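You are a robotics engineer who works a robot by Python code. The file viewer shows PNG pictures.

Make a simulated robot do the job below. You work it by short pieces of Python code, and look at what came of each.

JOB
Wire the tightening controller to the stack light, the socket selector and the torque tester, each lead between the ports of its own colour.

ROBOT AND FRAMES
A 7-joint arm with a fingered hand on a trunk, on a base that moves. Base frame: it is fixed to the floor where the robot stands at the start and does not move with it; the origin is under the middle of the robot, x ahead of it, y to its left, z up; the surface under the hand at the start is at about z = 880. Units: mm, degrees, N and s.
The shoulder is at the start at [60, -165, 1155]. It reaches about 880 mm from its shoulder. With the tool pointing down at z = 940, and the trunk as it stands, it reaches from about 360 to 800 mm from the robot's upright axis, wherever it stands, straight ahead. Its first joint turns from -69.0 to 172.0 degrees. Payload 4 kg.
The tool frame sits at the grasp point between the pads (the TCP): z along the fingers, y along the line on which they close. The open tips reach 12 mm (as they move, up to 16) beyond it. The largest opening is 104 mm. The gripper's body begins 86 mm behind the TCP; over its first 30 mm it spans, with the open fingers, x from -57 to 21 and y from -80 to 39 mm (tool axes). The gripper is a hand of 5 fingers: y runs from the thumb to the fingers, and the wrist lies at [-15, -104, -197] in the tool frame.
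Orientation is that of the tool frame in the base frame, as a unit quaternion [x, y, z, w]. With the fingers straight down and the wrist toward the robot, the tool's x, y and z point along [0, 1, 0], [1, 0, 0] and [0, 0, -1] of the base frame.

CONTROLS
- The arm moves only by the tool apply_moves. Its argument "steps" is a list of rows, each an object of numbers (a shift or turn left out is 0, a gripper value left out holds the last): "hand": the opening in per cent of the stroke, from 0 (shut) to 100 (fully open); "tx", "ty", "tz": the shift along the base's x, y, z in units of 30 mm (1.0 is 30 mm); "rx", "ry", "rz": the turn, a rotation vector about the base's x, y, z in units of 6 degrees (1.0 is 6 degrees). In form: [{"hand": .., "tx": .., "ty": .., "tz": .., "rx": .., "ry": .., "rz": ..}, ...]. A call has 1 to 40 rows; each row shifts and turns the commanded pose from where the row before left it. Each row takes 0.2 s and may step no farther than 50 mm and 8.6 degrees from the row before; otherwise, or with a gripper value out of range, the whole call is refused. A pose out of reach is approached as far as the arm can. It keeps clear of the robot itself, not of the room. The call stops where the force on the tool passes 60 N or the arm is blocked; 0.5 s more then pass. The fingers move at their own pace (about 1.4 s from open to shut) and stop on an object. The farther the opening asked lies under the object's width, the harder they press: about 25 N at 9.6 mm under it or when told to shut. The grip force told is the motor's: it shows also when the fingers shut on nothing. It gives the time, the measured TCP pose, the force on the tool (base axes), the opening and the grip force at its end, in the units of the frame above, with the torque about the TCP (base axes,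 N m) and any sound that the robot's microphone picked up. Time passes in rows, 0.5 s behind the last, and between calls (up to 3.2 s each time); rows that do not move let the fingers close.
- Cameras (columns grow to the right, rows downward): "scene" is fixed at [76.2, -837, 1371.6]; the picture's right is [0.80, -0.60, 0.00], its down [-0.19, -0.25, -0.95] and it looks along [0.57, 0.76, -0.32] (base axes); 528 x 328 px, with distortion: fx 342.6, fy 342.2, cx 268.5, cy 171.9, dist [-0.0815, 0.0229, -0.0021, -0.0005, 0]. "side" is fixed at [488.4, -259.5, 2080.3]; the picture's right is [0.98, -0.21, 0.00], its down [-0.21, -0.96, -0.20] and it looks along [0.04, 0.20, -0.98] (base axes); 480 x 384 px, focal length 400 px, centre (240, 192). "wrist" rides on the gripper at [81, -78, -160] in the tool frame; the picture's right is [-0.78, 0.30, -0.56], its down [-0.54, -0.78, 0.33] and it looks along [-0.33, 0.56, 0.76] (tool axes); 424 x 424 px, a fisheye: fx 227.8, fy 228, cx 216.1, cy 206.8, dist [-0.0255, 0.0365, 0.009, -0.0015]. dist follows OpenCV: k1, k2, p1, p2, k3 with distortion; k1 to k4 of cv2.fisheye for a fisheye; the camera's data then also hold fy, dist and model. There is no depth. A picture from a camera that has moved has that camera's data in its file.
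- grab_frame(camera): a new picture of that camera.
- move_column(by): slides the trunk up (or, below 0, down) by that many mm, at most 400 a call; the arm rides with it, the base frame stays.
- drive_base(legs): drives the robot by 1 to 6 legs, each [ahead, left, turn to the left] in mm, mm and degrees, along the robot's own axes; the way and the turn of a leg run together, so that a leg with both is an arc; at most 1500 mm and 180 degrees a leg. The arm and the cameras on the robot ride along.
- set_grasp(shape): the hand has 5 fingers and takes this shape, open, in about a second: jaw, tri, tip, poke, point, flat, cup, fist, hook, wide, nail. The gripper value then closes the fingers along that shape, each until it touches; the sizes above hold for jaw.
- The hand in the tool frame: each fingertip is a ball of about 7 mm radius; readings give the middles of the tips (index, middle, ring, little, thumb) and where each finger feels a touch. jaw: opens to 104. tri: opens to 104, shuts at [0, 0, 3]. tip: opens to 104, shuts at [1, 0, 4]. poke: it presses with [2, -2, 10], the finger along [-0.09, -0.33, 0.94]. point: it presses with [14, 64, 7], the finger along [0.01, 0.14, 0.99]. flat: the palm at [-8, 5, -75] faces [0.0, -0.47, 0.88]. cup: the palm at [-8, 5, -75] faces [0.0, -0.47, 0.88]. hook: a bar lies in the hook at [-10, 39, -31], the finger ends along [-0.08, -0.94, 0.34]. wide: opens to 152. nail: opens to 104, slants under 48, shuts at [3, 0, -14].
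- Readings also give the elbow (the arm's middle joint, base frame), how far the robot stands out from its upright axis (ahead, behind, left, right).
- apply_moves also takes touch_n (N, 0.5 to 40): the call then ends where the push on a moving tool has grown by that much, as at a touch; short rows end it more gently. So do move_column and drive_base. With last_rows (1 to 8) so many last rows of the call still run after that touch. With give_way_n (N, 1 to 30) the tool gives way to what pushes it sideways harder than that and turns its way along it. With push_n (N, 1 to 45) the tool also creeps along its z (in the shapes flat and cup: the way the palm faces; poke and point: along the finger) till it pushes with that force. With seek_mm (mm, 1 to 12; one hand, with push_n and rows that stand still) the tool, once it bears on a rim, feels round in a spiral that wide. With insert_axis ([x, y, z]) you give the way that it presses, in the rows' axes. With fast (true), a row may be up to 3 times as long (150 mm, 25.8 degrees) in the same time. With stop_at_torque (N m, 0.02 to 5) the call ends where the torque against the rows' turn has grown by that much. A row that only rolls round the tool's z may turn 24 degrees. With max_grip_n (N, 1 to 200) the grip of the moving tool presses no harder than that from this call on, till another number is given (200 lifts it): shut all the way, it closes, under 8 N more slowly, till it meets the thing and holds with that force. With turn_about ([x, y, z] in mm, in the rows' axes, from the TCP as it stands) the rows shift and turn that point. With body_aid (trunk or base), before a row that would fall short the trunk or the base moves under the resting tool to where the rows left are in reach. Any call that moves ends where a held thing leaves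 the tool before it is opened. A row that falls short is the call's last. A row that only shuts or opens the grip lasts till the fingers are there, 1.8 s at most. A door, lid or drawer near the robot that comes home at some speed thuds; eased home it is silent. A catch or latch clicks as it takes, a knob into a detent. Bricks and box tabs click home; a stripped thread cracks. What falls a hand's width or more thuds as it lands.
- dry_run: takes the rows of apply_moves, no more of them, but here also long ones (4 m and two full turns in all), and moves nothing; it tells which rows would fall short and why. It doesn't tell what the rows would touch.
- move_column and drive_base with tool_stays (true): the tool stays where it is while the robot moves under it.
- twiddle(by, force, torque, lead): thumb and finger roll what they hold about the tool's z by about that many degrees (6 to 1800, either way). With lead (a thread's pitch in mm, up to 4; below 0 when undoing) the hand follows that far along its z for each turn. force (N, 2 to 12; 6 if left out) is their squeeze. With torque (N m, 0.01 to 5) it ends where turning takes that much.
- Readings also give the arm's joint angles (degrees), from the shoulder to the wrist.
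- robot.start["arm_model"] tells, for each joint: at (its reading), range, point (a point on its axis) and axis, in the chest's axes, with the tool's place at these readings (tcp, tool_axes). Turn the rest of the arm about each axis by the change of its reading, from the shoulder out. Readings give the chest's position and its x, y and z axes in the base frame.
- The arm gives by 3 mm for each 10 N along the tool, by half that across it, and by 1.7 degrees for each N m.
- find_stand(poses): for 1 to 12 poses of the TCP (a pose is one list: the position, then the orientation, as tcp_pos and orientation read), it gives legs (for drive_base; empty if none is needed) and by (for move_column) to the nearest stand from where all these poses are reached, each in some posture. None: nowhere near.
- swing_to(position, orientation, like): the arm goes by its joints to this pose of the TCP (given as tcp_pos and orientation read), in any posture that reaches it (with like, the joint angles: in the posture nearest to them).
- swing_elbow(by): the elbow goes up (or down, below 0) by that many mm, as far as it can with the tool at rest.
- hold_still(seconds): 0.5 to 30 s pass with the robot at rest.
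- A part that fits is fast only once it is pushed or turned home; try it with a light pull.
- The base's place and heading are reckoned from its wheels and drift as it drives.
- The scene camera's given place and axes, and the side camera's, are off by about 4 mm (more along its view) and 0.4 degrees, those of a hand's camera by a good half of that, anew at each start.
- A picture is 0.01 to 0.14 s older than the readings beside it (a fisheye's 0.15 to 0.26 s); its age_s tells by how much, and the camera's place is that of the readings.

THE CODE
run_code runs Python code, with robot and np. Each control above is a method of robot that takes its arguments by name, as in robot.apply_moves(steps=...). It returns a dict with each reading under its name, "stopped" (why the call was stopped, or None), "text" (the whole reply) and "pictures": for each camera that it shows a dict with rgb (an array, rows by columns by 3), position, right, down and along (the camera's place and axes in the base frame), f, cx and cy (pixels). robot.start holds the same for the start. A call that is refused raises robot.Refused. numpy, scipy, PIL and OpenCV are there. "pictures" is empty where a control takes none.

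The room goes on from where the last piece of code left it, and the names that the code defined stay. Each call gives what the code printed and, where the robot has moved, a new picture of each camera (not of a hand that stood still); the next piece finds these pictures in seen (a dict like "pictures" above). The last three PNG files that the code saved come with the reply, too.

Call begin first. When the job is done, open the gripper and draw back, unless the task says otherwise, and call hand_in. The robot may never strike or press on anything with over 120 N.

Request:
begin()

```text
The code runs in /workdir/runs/start0.
time_s: 0.0
tcp_pos: [519.2, -58.5, 1297.7]
orientation: [0.707, 0.707, -0.001, -0.001]
contact_force: [0.6, 0.4, 0.1]
ft_torque: [-0.04, 0.0, -0.01]
width: 103.5
grasp_force: 0.1
shape: jaw
fingertips: [[6.7, 57.7, 3.2], [-11.2, 58.7, 4.2], [-27.8, 59.3, 0.3], [-43.2, 56.8, -19.7], [-0.2, -59.0, 2.0]]
joint angles: [116.9, 28.7, -64.5, 89.2, -99.9, 110.2, -123.4]
elbow: [331.1, -312.8, 1299.0]
trunk travel left (down, up): [-650.0, 260.0]
robot x, y, heading: [-2.5, -0.7, 0.1]
stands out: [595.0, 240.0, 240.0, 394.0]
chest position: [2.4, -3.4, 1154.5]
chest axes: [[1.0, 0.0, -0.0026], [0.0, 1.0, 0.002], [0.0026, -0.002, 1.0]]
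at 0 s; pictures: scene, wrist, side
```

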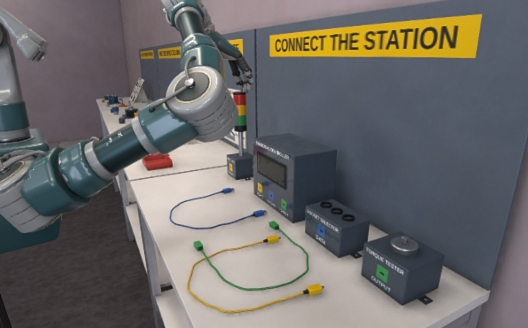

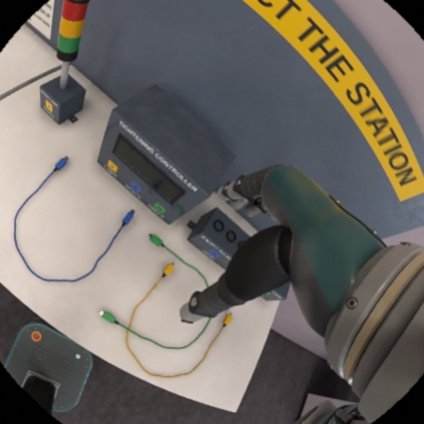

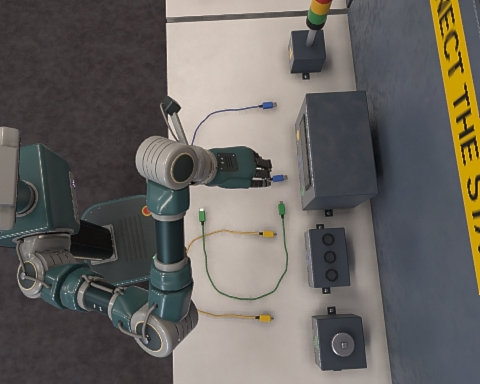

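```python
from PIL import Image
import cv2, json
print({k:v for k,v in robot.start.items() if k not in('pictures','text')})
for k,p in robot.start['pictures'].items():
    print(k,{a:b for a,b in p.items() if a!='rgb'})
def save(p,name,s=3,box=None):
    im=Image.fromarray(p['rgb'] if isinstance(p,dict) else p)
    if box: im=im.crop(box)
    im=im.resize((int(im.width*s),int(im.height*s)),Image.BICUBIC); im.save(name)
P0=robot.start['pictures']
save(P0['scene'],'a.png',4,(140,100,480,328))
save(P0['wrist'],'b.png',3)
save(P0['side'],'c.png',4,(160,0,400,384))
```

```text
{'stopped': None, 'time_s': 0.0, 'tcp_pos': [519.2, -58.5, 1297.7], 'orientation': [0.707, 0.707, -0.001, -0.001], 'contact_force': [0.6, 0.4, 0.1], 'ft_torque': [-0.04, 0.0, -0.01], 'width': 103.5, 'grasp_force': 0.1, 'shape': 'jaw', 'fingertips': [[6.7, 57.7, 3.2], [-11.2, 58.7, 4.2], [-27.8, 59.3, 0.3], [-43.2, 56.8, -19.7], [-0.2, -59.0, 2.0]], 'joint angles': [116.9, 28.7, -64.5, 89.2, -99.9, 110.2, -123.4], 'elbow': [331.1, -312.8, 1299.0], 'trunk travel left (down, up)': [-650.0, 260.0], 'robot x, y, heading': [-2.5, -0.7, 0.1], 'stands out': [595.0, 240.0, 240.0, 394.0], 'chest position': [2.4, -3.4, 1154.5], 'chest axes': [[1.0, 0.0, -0.0026], [0.0, 1.0, 0.002], [0.0026, -0.002, 1.0]], 'arm_model': {'at': [116.86, 28.73, -64.5, 89.15, -99.89, 110.18, -123.39], 'range': [[-66.0, 170.0], [-23.0, 147.0], [-147.0, 147.0], [2.0, 144.0], [-164.0, 164.0], [-115.0, 115.0], [-172.0, 172.0]], 'point': [[57.0, -92.7, 0.2], [57.0, -162.7, 0.4], [136.6, -211.6, 41.1], [326.4, -310.0, 147.7], [362.7, -239.4, 215.4], [406.8, -68.4, 342.6], [440.1, -68.6, 298.8]], 'axis': [[0.0, -1.0, 0.002], [0.4541, -0.0018, -0.891], [0.7813, -0.4798, 0.3992], [-0.5942, -0.3761, 0.711], [0.2026, 0.7855, 0.5848], [-0.6647, 0.5488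, -0.5069], [0.6051, -0.0024, -0.7961]], 'slides': [False, False, False, False, False, False, False], 'tcp': [512.1, -54.0, 145.8], 'tool_axes': [[0.0, 1.0, -0.0031], [1.0, 0.0, 0.0042], [0.0042, -0.0031, -1.0]]}}
scene {'position': array([  76.2, -837. , 1371.6]), 'right': array([ 0.7976, -0.6032,  0.    ]), 'down': array([-0.1913, -0.253 , -0.9483]), 'along': array([ 0.572 ,  0.7564, -0.3172]), 'f': 342.6, 'cx': 268.5, 'cy': 171.9, 'fy': 342.2, 'dist': array([-0.0815,  0.0229, -0.0021, -0.0005,  0.    ]), 'model': 'radial', 'age_s': 0.044}
wrist {'position': array([ 441. ,   20.6, 1458.8]), 'right': array([ 0.2969, -0.7763,  0.556 ]), 'down': array([-0.7767, -0.535 , -0.3324]), 'along': array([ 0.5555, -0.3332, -0.7618]), 'f': 227.8, 'cx': 216.1, 'cy': 206.8, 'fy': 228.0, 'dist': array([-0.0255,  0.0365,  0.009 , -0.0015]), 'model': 'fisheye', 'age_s': 0.183}
side {'position': array([ 488.4, -259.5, 2080.3]), 'right': array([ 0.9772, -0.2122,  0.    ]), 'down': array([-0.2079, -0.9574, -0.2002]), 'along': array([ 0.0425,  0.1956, -0.9798]), 'f': 400.5, 'cx': 240.0, 'cy': 192.0, 'age_s': 0.037}
at 0 s; pictures: a.png, b.png, c.png
```

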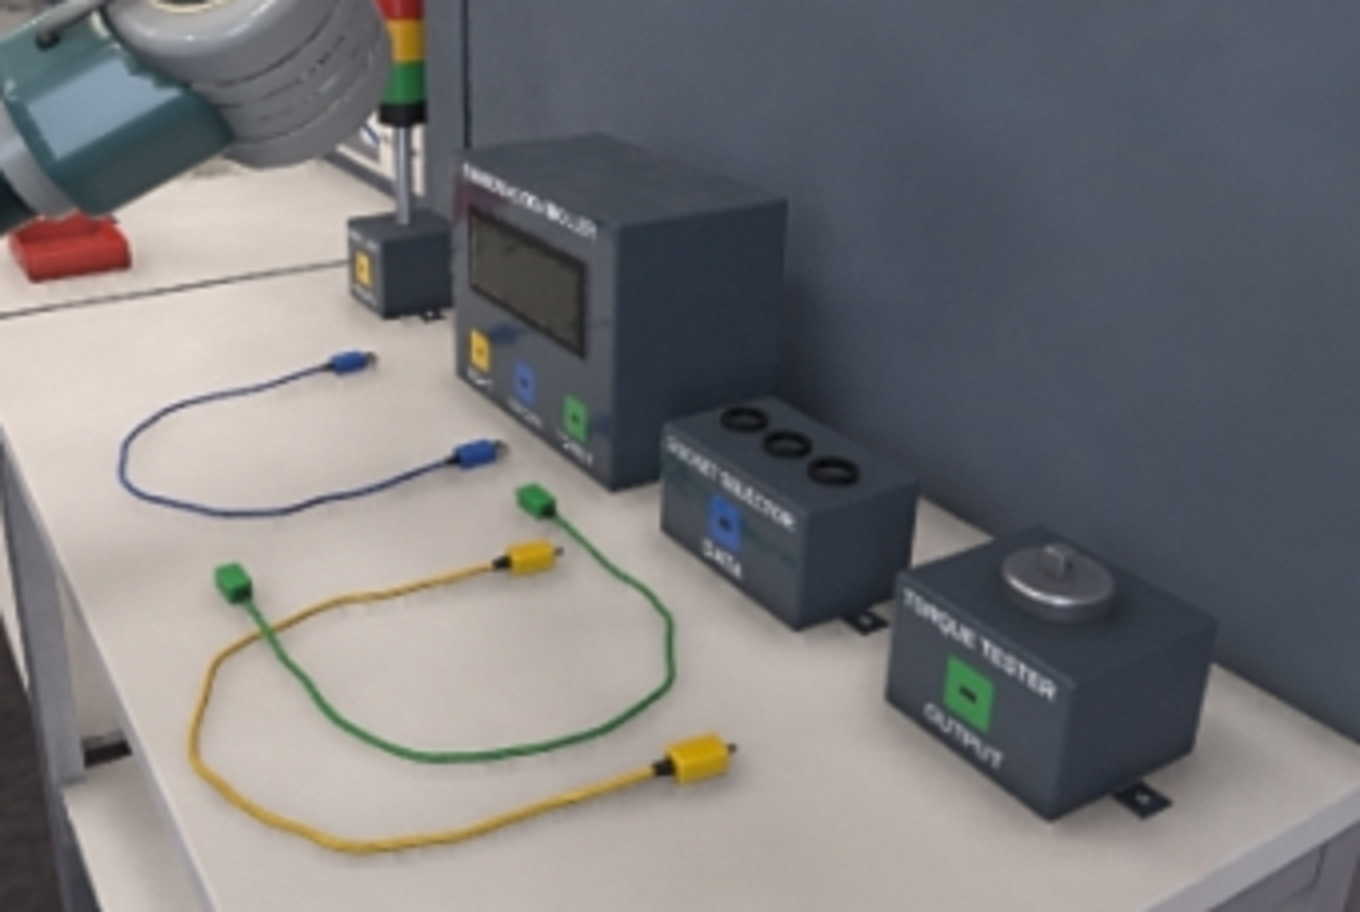

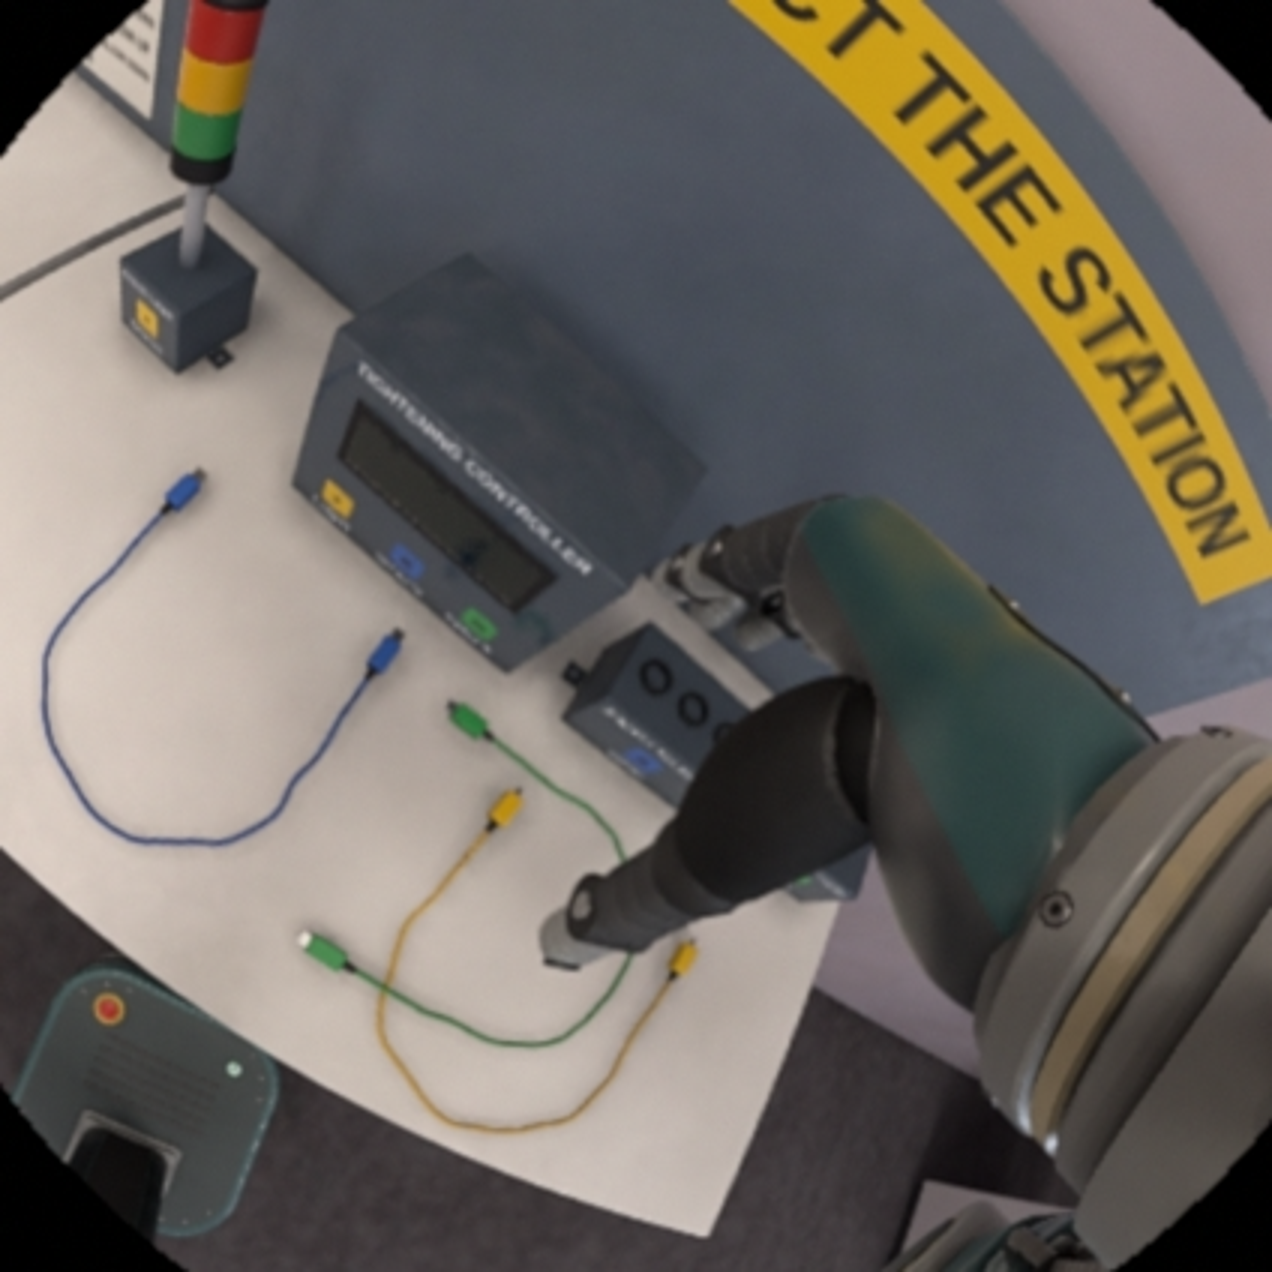

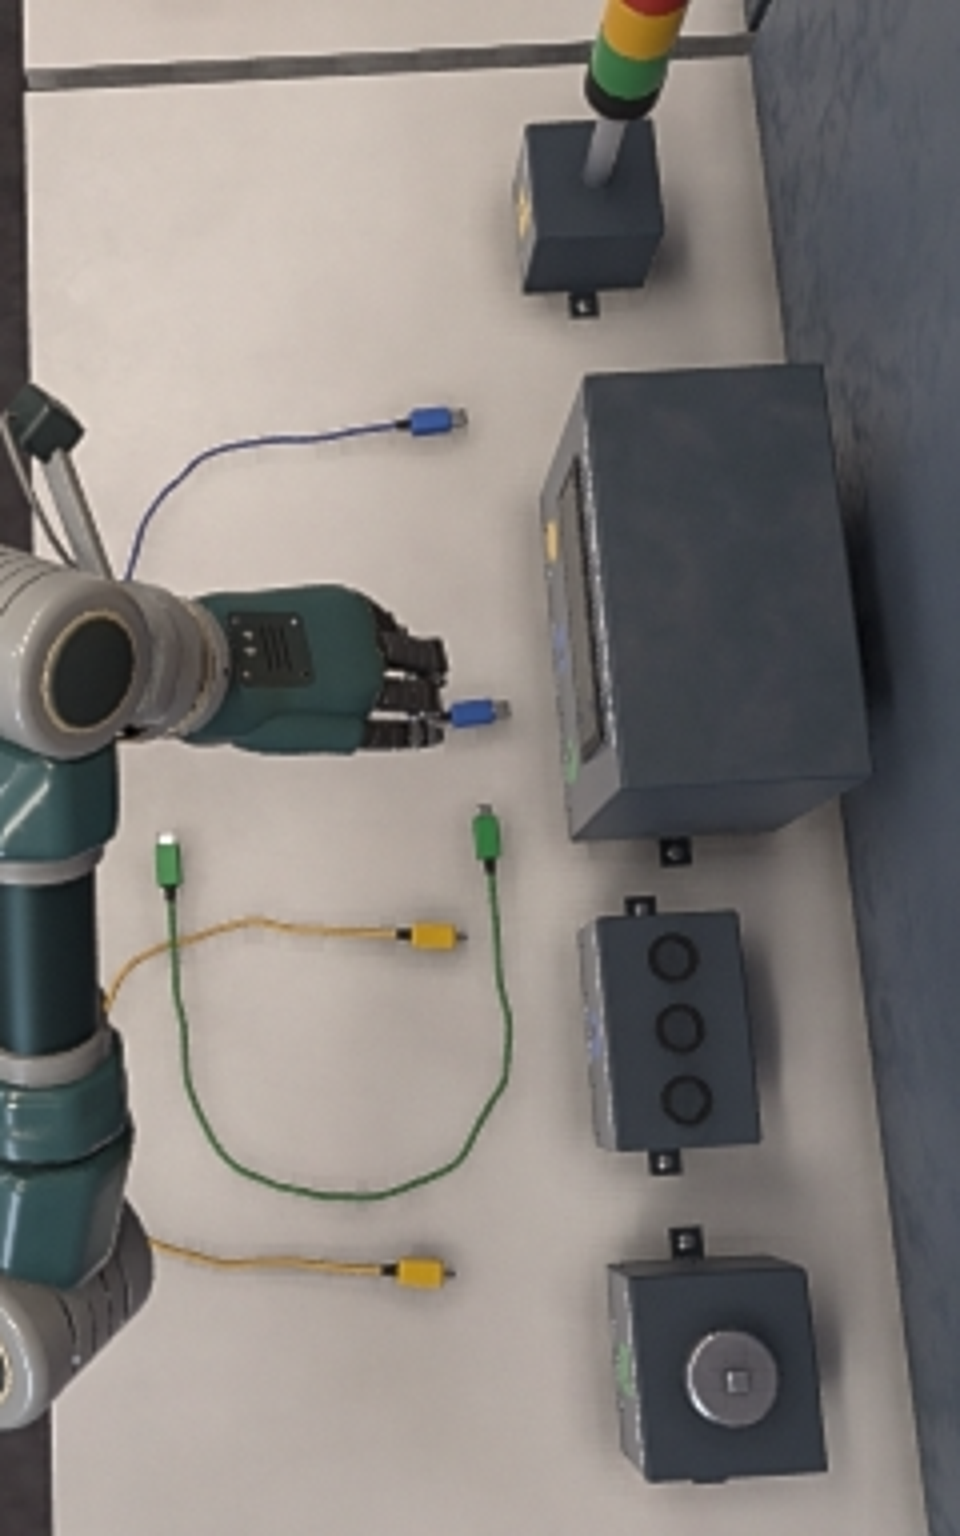

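```python
from scipy.spatial.transform import Rotation as Rot
np.set_printoptions(precision=1,suppress=True,linewidth=160)
def Kof(p): return np.array([[p['f'],0,p['cx']],[0,p.get('fy',p['f']),p['cy']],[0,0,1.]])
def Rof(p): return np.array([p['right'],p['down'],p['along']],float)
def ray(p,u,v):
    pt=np.array([[[u,v]]],float)
    m=p.get('model')
    if m=='fisheye':
        x=(u-p['cx'])/p['f'];y=(v-p['cy'])/p['fy'];td=np.hypot(x,y);t=td;k=p['dist']
        for _ in range(20):
            t-= (t*(1+k[0]*t**2+k[1]*t**4+k[2]*t**6+k[3]*t**8)-td)/(1+3*k[0]*t**2+5*k[1]*t**4+7*k[2]*t**6+9*k[3]*t**8)
        d=np.array([np.sin(t)*x/td,np.sin(t)*y/td,np.cos(t)])
    elif m=='radial':
        x,y=cv2.undistortPoints(pt,Kof(p),np.array(p['dist']))[0,0]; d=np.array([x,y,1])
    else: d=np.array([(u-p['cx'])/p['f'],(v-p['cy'])/p['f'],1])
    d=Rof(p).T@d
    return np.array(p['position'],float),d/np.linalg.norm(d)
def proj(p,X):
    c=Rof(p)@(np.array(X,float)-p['position']); m=p.get('model')
    if m=='fisheye':
        r=np.hypot(c[0],c[1]);t=np.arctan2(r,c[2]);k=p['dist'];td=t*(1+k[0]*t**2+k[1]*t**4+k[2]*t**6+k[3]*t**8)
        return np.array([p['cx']+p['f']*td*c[0]/r,p['cy']+p['fy']*td*c[1]/r])
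    if m=='radial':
        return cv2.projectPoints(c[None],np.zeros(3),np.zeros(3),Kof(p),np.array(p['dist']))[0][0,0]
    return np.array([p['cx']+p['f']*c[0]/c[2],p['cy']+p['f']*c[1]/c[2]])
def onz(p,u,v,z):
    o,d=ray(p,u,v); return o+d*(z-o[2])/d[2]
def onx(p,u,v,x):
    o,d=ray(p,u,v); return o+d*(x-o[0])/d[0]
def tri(obs):
    A=np.zeros((3,3));b=np.zeros(3);rs=[ray(*o) for o in obs]
    for o,d in rs:
        M=np.eye(3)-np.outer(d,d);A+=M;b+=M@o
    X=np.linalg.solve(A,b)
    return X,np.array([np.linalg.norm(np.cross(X-o,d)) for o,d in rs])
sc=lambda x,y:(P0['scene'],140+x/4-.5,100+y/4-.5)
wr=lambda x,y:(P0['wrist'],x/3-.5,y/3-.5)
sd=lambda x,y:(P0['side'],160+x/4-.5,y/4-.5)
pts={'blueA':[sc(350,362),wr(183,491),sd(432,421)],'blueB':[sc(476,454),wr(386,653),sd(474,713)],
'greenA':[sc(535,499),wr(468,720),sd(487,836)],'greenB':[sc(232,581),wr(326,952),sd(168,864)],
'yelA':[sc(533,557),wr(506,808),sd(434,936)],'yelB':[sc(698,758),wr(684,958),sd(421,1273)],
'pLight':[sc(363,268),wr(147,319),sd(524,210)],'pCy':[sc(480,351),wr(337,498),sd(552,541)],
'pCb':[sc(524,383),wr(406,561),sd(561,650)],'pCg':[sc(575,417),wr(478,625),sd(571,762)],
'pSel':[sc(725,523),wr(641,762),sd(595,1042)],'pTest':[sc(968,693),sd(624,1368)],
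'ctl_fr_bot':[sc(612,490),wr(507,673),sd(572,840)],'ctl_fr_top':[sc(622,227),wr(637,579),sd(621,786)],'ctl_fl_top':[sc(456,152),wr(338,327),sd(585,377)],
'ctl_fl_bot':[sc(456,372),wr(293,483),sd(541,497)],
'test_fr_top':[sc(1073,684),sd(647,1480)],'test_fl_top':[sc(896,572),sd(622,1276)],
'sel_fr_top':[sc(807,510),sd(615,1150)],'sel_fl_top':[sc(664,422),sd(595,917)],
}
for k,o in pts.items(): print(k,*tri(o))
for xy in [(25,95),(52,1530),(748,60),(930,1530)]: print(onz(*sd(*xy),880))
```

```text
blueA [686.  236.6 888.3] [1.7 1.4 0.4]
blueB [664.8  -3.3 888.7] [0.7 1.4 1.8]
greenA [652.2 -97.6 889.5] [1.1 0.9 1.5]
greenB [413.4 -69.2 889.4] [0.8 1.6 2.2]
yelA [ 597.6 -163.4  887.8] [2.5 0.9 2.9]
yelB [ 534.8 -395.6  887.6] [1.3 2.6 3.5]
pLight [789.4 379.2 926.8] [1.  2.1 1.3]
pCy [748.  107.9 925. ] [1.5 1.3 1.5]
pCb [734.2  23.6 924.8] [1.2 1.6 1.8]
pCg [720.4 -61.1 926.1] [1.6 1.7 1.8]
pSel [ 689.2 -260.2  924.3] [2.2 3.6 3.9]
pTest [ 653.1 -482.1  926.1] [2.2 2.2]
ctl_fr_bot [ 715.5 -113.2  883.7] [1.7 1.4 2.1]
ctl_fr_top [ 717.4 -114.3 1100.8] [3.5 7.  6.6]
ctl_fl_top [ 758.5  158.5 1098.8] [2.4 2.  2.3]
ctl_fl_bot [756.3 157.8 886.6] [0.8 1.4 1.3]
test_fr_top [ 644.7 -544.5  969. ] [2.8 2.8]
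test_fl_top [ 661.2 -418.5  970.1] [4. 4.]
sel_fr_top [ 676.4 -337.9  972.1] [3.5 3.5]
sel_fl_top [ 701.7 -181.6  970.1] [2.6 2.6]
[419.9 596.2 880. ]
[ 241.8 -508.4  880. ]
[1019.8  499.5  880. ]
[ 839.9 -638.2  880. ]
at 0 s; pictures: none, as the robot has not moved
```

```python
for s in ['tri','tip','nail']:
    r=robot.set_grasp(shape=s); print(s,r['fingertips'],r['width'])
    for h in [40,18]:
        r=robot.apply_moves(steps=[{'hand':h}]); print('  ',h,r['width'],r['fingertips'])
    save(r['pictures']['wrist'],f'{s}.png',2)
print(r['text'])
```

```text
tri [[9.1, 58.1, 3.3], [-8.8, 58.3, 4.5], [-25.9, -6.9, -51.3], [-36.8, -8.0, -56.4], [-0.2, -59.0, 2.0]] 102.0
   40 42.5 [[8.5, 27.4, 3.8], [-9.3, 27.9, 3.2], [-25.1, -6.9, -54.8], [-36.5, -8.0, -62.0], [-0.6, -29.0, 2.4]]
   18 17.0 [[7.4, 15.8, 3.9], [-8.9, 16.1, 4.2], [-24.9, -7.2, -56.4], [-37.1, -8.1, -61.9], [0.7, -15.3, 2.9]]
Traceback (most recent call last):
  File "code3", line 6, in <module>
    save(r['pictures']['wrist'],f'{s}.png',2)
         ~~~~~~~~~~~~~^^^^^^^^^
KeyError: 'wrist'
at 5 s; pictures: scene, wrist, side
```

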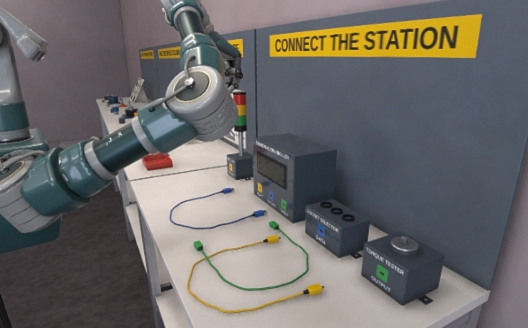

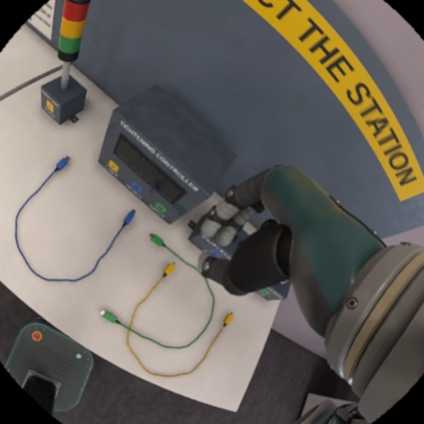

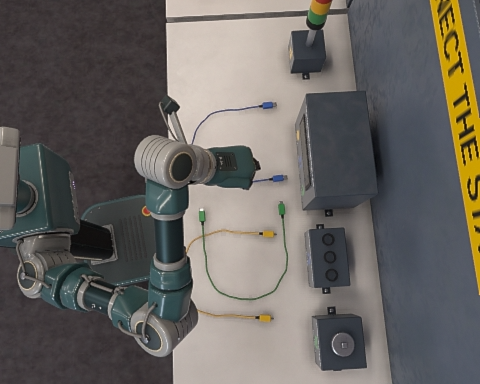

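```python
print(r['text'], r['pictures'].keys())
g=robot.grab_frame(camera='wrist'); print(g.keys(), g['pictures'].keys())
def grab(c='wrist'): return robot.grab_frame(camera=c)['pictures'][c]
save(grab(),'tri.png',2)
for s in ['tip','nail']:
    r=robot.set_grasp(shape=s); print(s,r['fingertips'],r['width'])
    for h in [40,18]:
        r=robot.apply_moves(steps=[{'hand':h}]); print('  ',h,r['width'],r['fingertips'])
    save(grab(),f'{s}.png',2)
```

```text
time_s: 5.3
tcp_pos: [517.4, -57.7, 1299.2]
orientation: [0.707, 0.707, -0.001, -0.001]
contact_force: [1.0, 0.1, -0.9]
mean force: [-0.1, 0.24, -0.06]
ft_torque: [0.0, -0.02, -0.02]
width: 17.0
grasp_force: 0.0
shape: tri
fingertips: [[7.4, 15.8, 3.9], [-8.9, 16.1, 4.2], [-24.9, -7.2, -56.4], [-37.1, -8.1, -61.9], [0.7, -15.3, 2.9]]
joint angles: [117.0, 28.6, -64.4, 89.2, -99.7, 110.3, -123.1]
elbow: [330.8, -311.5, 1301.3]
joints allow a turn about the tool's z of: [90.0, -50.0]
trunk travel left (down, up): [-650.0, 260.0]
robot x, y, heading: [-2.5, -0.7, 0.1]
stands out: [573.0, 240.0, 240.0, 393.0]
chest position: [2.4, -3.4, 1154.5]
chest axes: [[1.0, 0.0, -0.0026], [0.0, 1.0, 0.002], [0.0026, -0.002, 1.0]] dict_keys([])
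dict_keys(['stopped', 'text', 'taken', 'pictures']) dict_keys(['wrist'])
tip [[1.0, 58.7, 3.2], [-9.4, -4.3, -43.1], [-25.3, -6.7, -55.2], [-37.1, -8.1, -61.9], [0.1, -58.2, 1.7]] 97.8
   40 42.1 [[-0.3, 27.8, 4.5], [-9.4, -3.9, -47.6], [-25.3, -6.7, -55.2], [-37.6, -8.0, -60.9], [0.0, -27.2, 2.8]]
   18 18.0 [[0.1, 14.9, 4.9], [-9.4, -3.9, -47.6], [-25.5, -7.0, -56.0], [-36.0, -7.7, -61.4], [-0.5, -16.8, 2.6]]
nail [[0.3, 56.8, 3.1], [-9.4, -3.9, -47.6], [-25.5, -7.2, -55.3], [-36.0, -7.7, -61.4], [0.1, -58.8, 2.3]] 97.5
   40 40.5 [[2.3, 25.7, -14.7], [-8.9, -4.0, -47.9], [-25.0, -7.5, -55.9], [-36.1, -8.2, -63.0], [0.9, -26.6, -14.4]]
   18 18.1 [[2.4, 16.4, -13.8], [-8.9, -4.0, -47.9], [-24.7, -7.2, -55.7], [-36.0, -8.9, -61.9], [1.6, -17.8, -14.9]]
at 14 s; pictures: scene, wrist, side, tri.png, tip.png, nail.png
```

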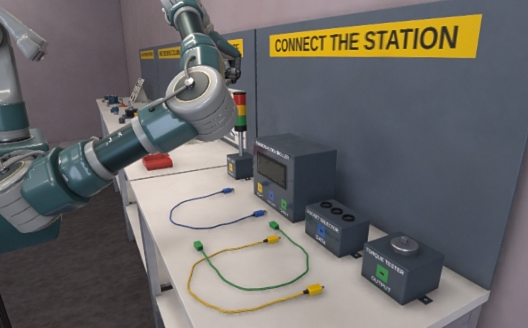

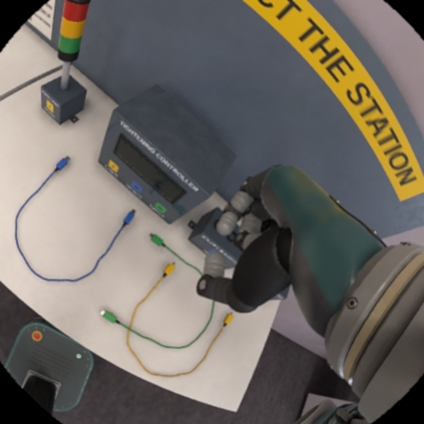

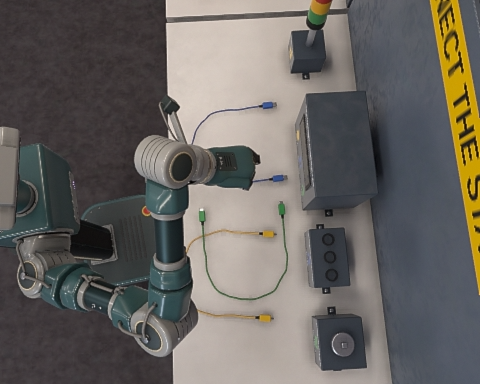

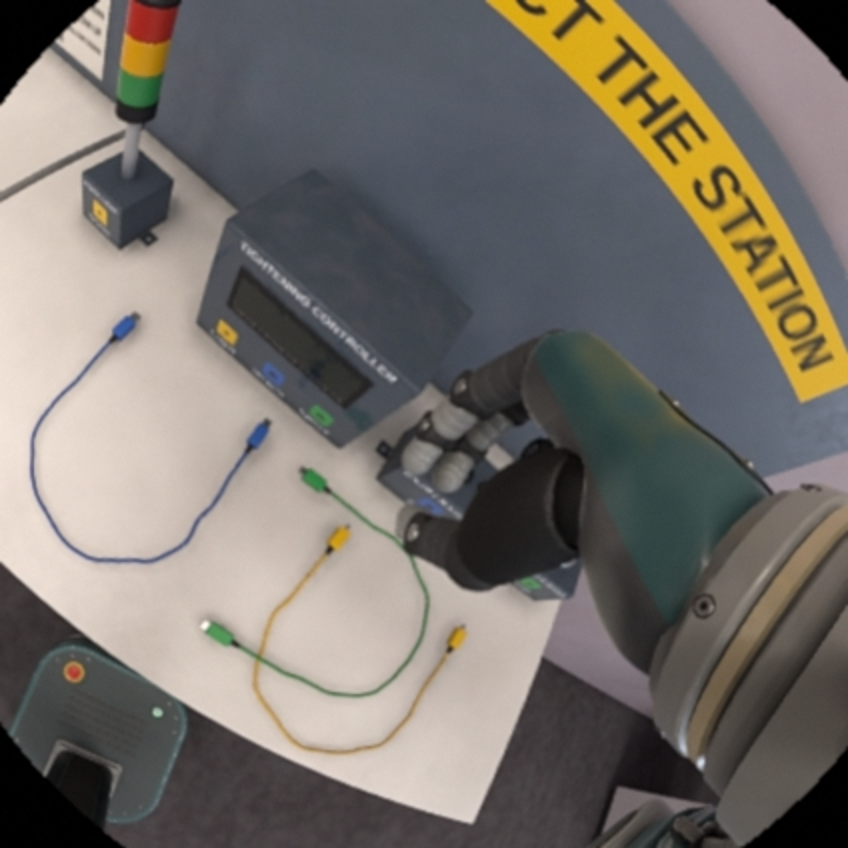

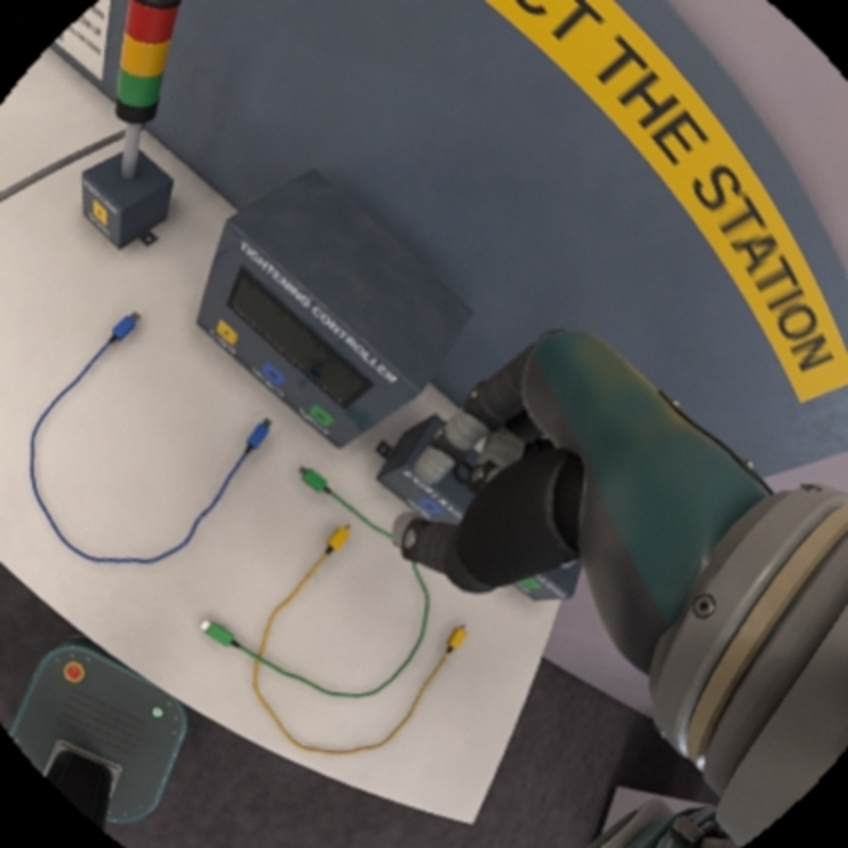

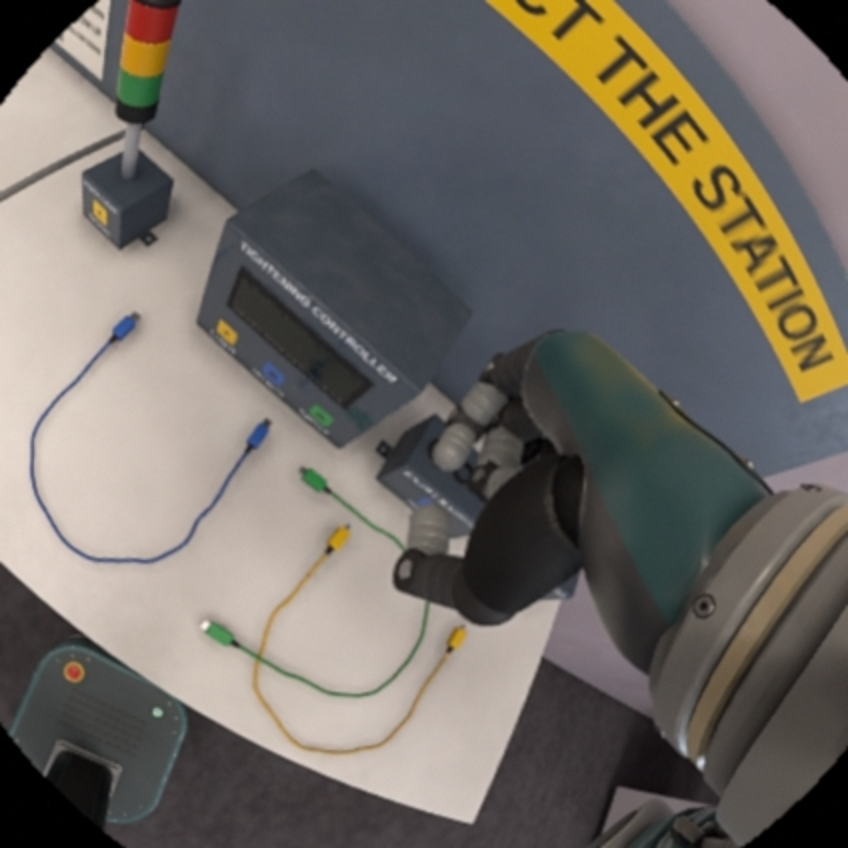

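```python
PSI=-9.2
def Rz(a): return Rot.from_euler('z',a,degrees=True).as_matrix()
B=Rz(PSI)
def W(u,v=None,z=None):
    return B@np.array(u if v is None else [u,v,z],float)
def Bn(X): return B.T@np.array(X,float)
Z=np.array([0,0,1.])
def ori(yaw,th,side='A',roll=0):
    a=Rz(PSI+yaw)@np.array([1.,0,0]);t=np.radians(th)
    x=np.cos(t)*a+np.sin(t)*Z; z=np.sin(t)*a-np.cos(t)*Z
    if side=='B': x=-x
    return Rot.from_rotvec(a*np.radians(roll)).as_matrix()@np.array([x,np.cross(z,x),z]).T
def Q(R): return Rot.from_matrix(R).as_quat().tolist()
AM=robot.start['arm_model']
q0=np.array(AM['at']);PT=np.array(AM['point']);AX=np.array(AM['axis']);AX/=np.linalg.norm(AX,axis=1)[:,None];RG=np.array(AM['range'])
T0=np.array(AM['tool_axes']).T
def fk(q):
    R=np.eye(3);t=np.zeros(3);js=[]
    for i in range(7):
        js.append(R@PT[i]+t)
        Ri=Rot.from_rotvec(AX[i]*np.radians(q[i]-q0[i])).as_matrix()
        t=t+R@(PT[i]-Ri@PT[i]);R=R@Ri
    return R@np.array(AM['tcp'])+t,R@T0,js
from scipy.optimize import least_squares
def ik(p,R,qi,w=0.02):
    mid=RG.mean(1);half=(RG[:,1]-RG[:,0])/2
    def f(q):
        a,b,_=fk(q)
        return np.r_[a-p,200*Rot.from_matrix(b@R.T).as_rotvec(),2*((q-mid)/half)**3]
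    s=least_squares(f,np.clip(qi,RG[:,0]+1,RG[:,1]-1),bounds=(RG[:,0],RG[:,1]),max_nfev=80)
    return s.x,np.linalg.norm(s.fun[:6])
for k,o in pts.items(): print(k,Bn(tri(o)[0]))
ch=np.array([2.4,-3.4,1154.5])
for side in 'AB':
  for th in (0,35,50):
    for v in (-371,-146,55,226):
        q,e=ik(W(695,v,925)-ch,ori(0,th,side),q0)
        print(side,th,v,q,round(e,1),fk(q)[2][3]+ch)
```

```text
blueA [639.4 343.2 888.3]
blueB [656.8 103.1 888.7]
greenA [659.4   7.9 889.5]
greenB [419.2  -2.2 889.4]
yelA [616.  -65.7 887.8]
yelB [ 591.2 -305.   887.6]
pLight [718.6 500.5 926.8]
pCy [721.1 226.1 925. ]
pCb [720.9 140.7 924.8]
pCg [720.9  54.9 926.1]
pSel [ 721.9 -146.7  924.3]
pTest [ 721.7 -371.5  926.1]
ctl_fr_bot [724.4   2.7 883.7]
ctl_fr_top [ 726.4    1.8 1100.8]
ctl_fl_top [ 723.4  277.8 1098.8]
ctl_fl_bot [721.4 276.7 886.6]
test_fr_top [ 723.5 -434.4  969. ]
test_fl_top [ 719.6 -307.4  970.1]
sel_fr_top [ 721.7 -225.4  972.1]
sel_fl_top [721.7 -67.1 970.1]
A 0 -371 [  95.4   45.  -109.2   54.1 -112.8   91.7  -70.8] 0.0 [ 312.8 -392.9 1173.5]
A 0 -146 [  98.1   22.1 -116.5   54.   -98.7   99.   -51.9] 0.0 [ 379.  -277.5 1192.5]
A 0 55 [  87.8  -15.1 -101.2    7.5 -111.7  103.8  -61.7] 8.1 [ 382.2  -58.7 1139. ]
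A 0 226 [  87.6  -23.   -90.    13.8 -119.1   98.6  -48.4] 72.4 [ 364.3  -14.9 1142.5]
A 35 -371 [  88.5   63.9 -101.3   87.9 -140.3   78.8  -33.7] 0.0 [ 226.2 -462.9 1147.7]
A 35 -146 [  99.4   34.8 -117.8   87.8 -125.5   90.6  -10.6] 0.0 [ 346.3 -345.4 1193.9]
A 35 55 [  96.7    3.4 -117.8   63.5 -113.2   94.8   -7.5] 0.0 [ 398.5 -168.7 1186.3]
A 35 226 [  82.   -23.   -90.3   24.8 -142.2   96.   -23.2] 24.8 [ 361.7  -15.  1113. ]
A 50 -371 [  82.9   67.8 -100.6   94.7 -155.9   74.4  -16.3] 0.0 [ 204.8 -473.4 1134.1]
A 50 -146 [  98.2   35.7 -121.9   94.6 -138.7   91.     6.4] 0.0 [ 344.  -350.6 1186.2]
A 50 55 [  96.3    3.6 -122.2   71.3 -123.2   94.9    9.5] 0.0 [ 398.8 -170.5 1182.5]
A 50 226 [  77.6  -23.   -90.6   28.7 -155.9   96.4  -11.7] 14.8 [ 357.6  -15.  1089.9]
B 0 -371 [  84.1   40.4 -147.     2.  -164.   -96.9 -117.3] 54.0 [ 322.2 -378.4 1112. ]
B 0 -146 [ 117.5   47.6 -147.    96.3 -116.6    5.1 -172. ] 139.6 [ 277.3 -409.7 1250.7]
B 0 55 [ 116.5   21.9 -147.    89.   -95.2    0.6 -172. ] 109.5 [ 352.4 -282.5 1283.6]
B 0 226 [ 104.8    7.8 -128.2   72.5  -90.    15.1 -172. ] 106.1 [ 390.  -196.8 1230.7]
B 35 -371 [  98.6   53.4 -147.    34.3 -164.   -70.6 -147.2] 33.2 [ 271.1 -432.4 1171.3]
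B 35 -146 [ 115.    50.  -147.    83.9 -164.   -20.  -145.7] 27.2 [ 271.8 -419.4 1236.7]
B 35 55 [ 115.6   21.8 -147.    82.7 -164.    -7.2 -122.8] 2.8 [ 354.6 -282.  1278.9]
B 35 226 [ 111.6   -2.5 -147.    69.1  -97.1    0.3 -172. ] 15.3 [ 380.6 -139.9 1265.1]
B 50 -371 [ 110.5   66.8 -147.    62.7 -164.   -45.1 -166.7] 15.3 [ 199.9 -474.2 1190.7]
B 50 -146 [ 115.    55.1 -143.4   92.2 -160.    -8.1 -162.8] 0.0 [ 251.  -438.  1227.9]
B 50 55 [ 102.9   34.6 -125.4   91.7 -152.2   13.9 -162.1] 0.0 [ 343.5 -345.8 1209.2]
B 50 226 [ 101.     7.9 -125.5   74.  -144.8   18.8 -155.3] 0.0 [ 394.2 -196.8 1209. ]
at 14 s; pictures: none, as the robot has not moved
```

```python
S={'r':r}
def pose(r=None):
    r=r or S['r']; return np.array(r['tcp_pos'],float),Rot.from_quat(r['orientation']).as_matrix()
def rows_for(p0,R0,p1,R1,step=30,astep=6,hand=None):
    d=p1-p0; rv=Rot.from_matrix(R1@R0.T).as_rotvec(degrees=True)
    n=int(max(1,np.ceil(np.linalg.norm(d)/step),np.ceil(np.linalg.norm(rv)/astep)))
    row=dict(tx=d[0]/n/30,ty=d[1]/n/30,tz=d[2]/n/30,rx=rv[0]/n/6,ry=rv[1]/n/6,rz=rv[2]/n/6)
    row={k:float(v) for k,v in row.items()}
    if hand is not None: row['hand']=hand
    return [dict(row) for _ in range(n)]
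STD={'time_s','tcp_pos','orientation','contact_force','ft_torque','width','grasp_force','shape','fingertips','joint angles','elbow','trunk travel left (down, up)','robot x, y, heading','stands out','chest position','chest axes','joints allow a turn about the tool\'s z of','mean force'}
def rep(r,tag=''):
    S['r']=r
    p,R=pose(r); x=Bn(R[:,0]); y=Bn(R[:,1]); z=Bn(R[:,2])
    yaw=np.degrees(np.arctan2(y[0],-y[1])); roll=np.degrees(np.arcsin(-y[2])); th=np.degrees(np.arctan2(x[2],-z[2]))
    F=r.get('mean force',r['contact_force'])
    print(tag,'t',r['time_s'],'uvz',Bn(p),'yaw %.1f th %.1f roll %.1f'%(yaw,th,roll),'F',Bn(F),'w',r['width'],'g',r['grasp_force'],'q',np.round(r['joint angles']).astype(int))
    ex=[l for l in r['text'].split('\n') if l.split(':')[0] not in STD]
    if r['stopped'] or ex: print('   !!',r['stopped'],ex)
    return r
def mv(rows,tag='',**kw):
    for i in range(0,len(rows),40):
        r=rep(robot.apply_moves(steps=rows[i:i+40],**kw),tag)
        if r['stopped']: break
    return r
def goto(uvz,R=None,step=30,astep=6,hand=None,dry=False,tag='',**kw):
    p0,R0=pose(); rows=rows_for(p0,R0,W(uvz),R0 if R is None else R,step,astep,hand)
    if dry: return print(robot.dry_run(steps=rows)['text'])
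    return mv(rows,tag,**kw)
r=rep(robot.set_grasp(shape='tip'))
r=rep(robot.apply_moves(steps=[{'hand':40}]))
goto([560,-20,1120],ori(0,40),dry=True)
```

```text
t 15.0 uvz [ 520.    25.8 1299.2] yaw 99.2 th 0.0 roll 0.2 F [ 0.1 -0.3 -0.7] w 98.4 g 0.0 q [ 117   29  -64   89 -100  110 -123]
 t 16.7 uvz [ 520.    25.8 1299.2] yaw 99.2 th 0.0 roll 0.2 F [0.1 0.2 0.1] w 37.5 g 0.1 q [ 117   29  -64   89 -100  110 -123]
every row is in reach
fingertips at the last pose, as now bent (base frame): [[548.0, -137.0, 1115.0], [513.0, -100.0, 1149.0], [497.0, -94.0, 1145.0], [485.0, -91.0, 1143.0], [556.0, -83.0, 1115.0]]
at 17 s; pictures: scene, wrist, side
```

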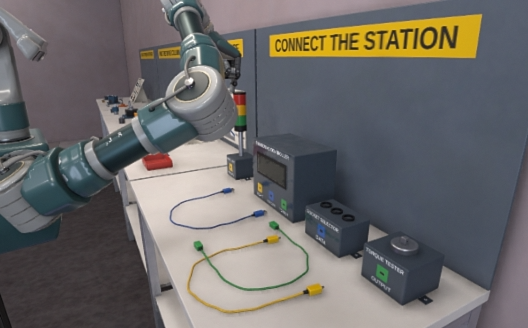

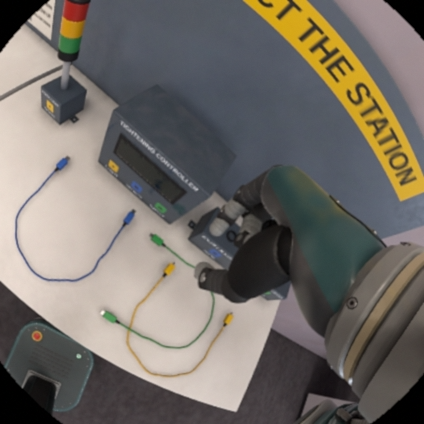

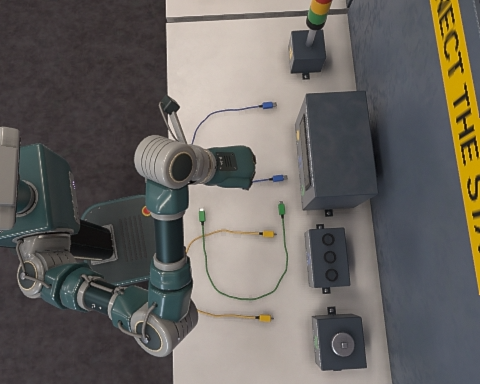

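```python
r=goto([560,-20,1120],ori(0,40))
V={}
V[1]=grab()
r=goto([620,-10,970],ori(0,45))
V[2]=grab()
save(V[1],'a.png',3);save(V[2],'b.png',3)
```

```text
t 20.7 uvz [ 559.5  -20.6 1118.8] yaw -0.0 th 40.0 roll 0.1 F [ 0.3 -0.5  0.4] w 39.7 g 0.1 q [ 133   19 -121  108  -93  104    6]
 t 22.4 uvz [620.3  -9.5 970.7] yaw 0.1 th 44.6 roll -0.4 F [-0.3 -0.6  0.4] w 39.7 g 0.0 q [ 114   13 -130   99 -109   95   18]
at 22 s; pictures: scene, wrist, side, a.png, b.png
```

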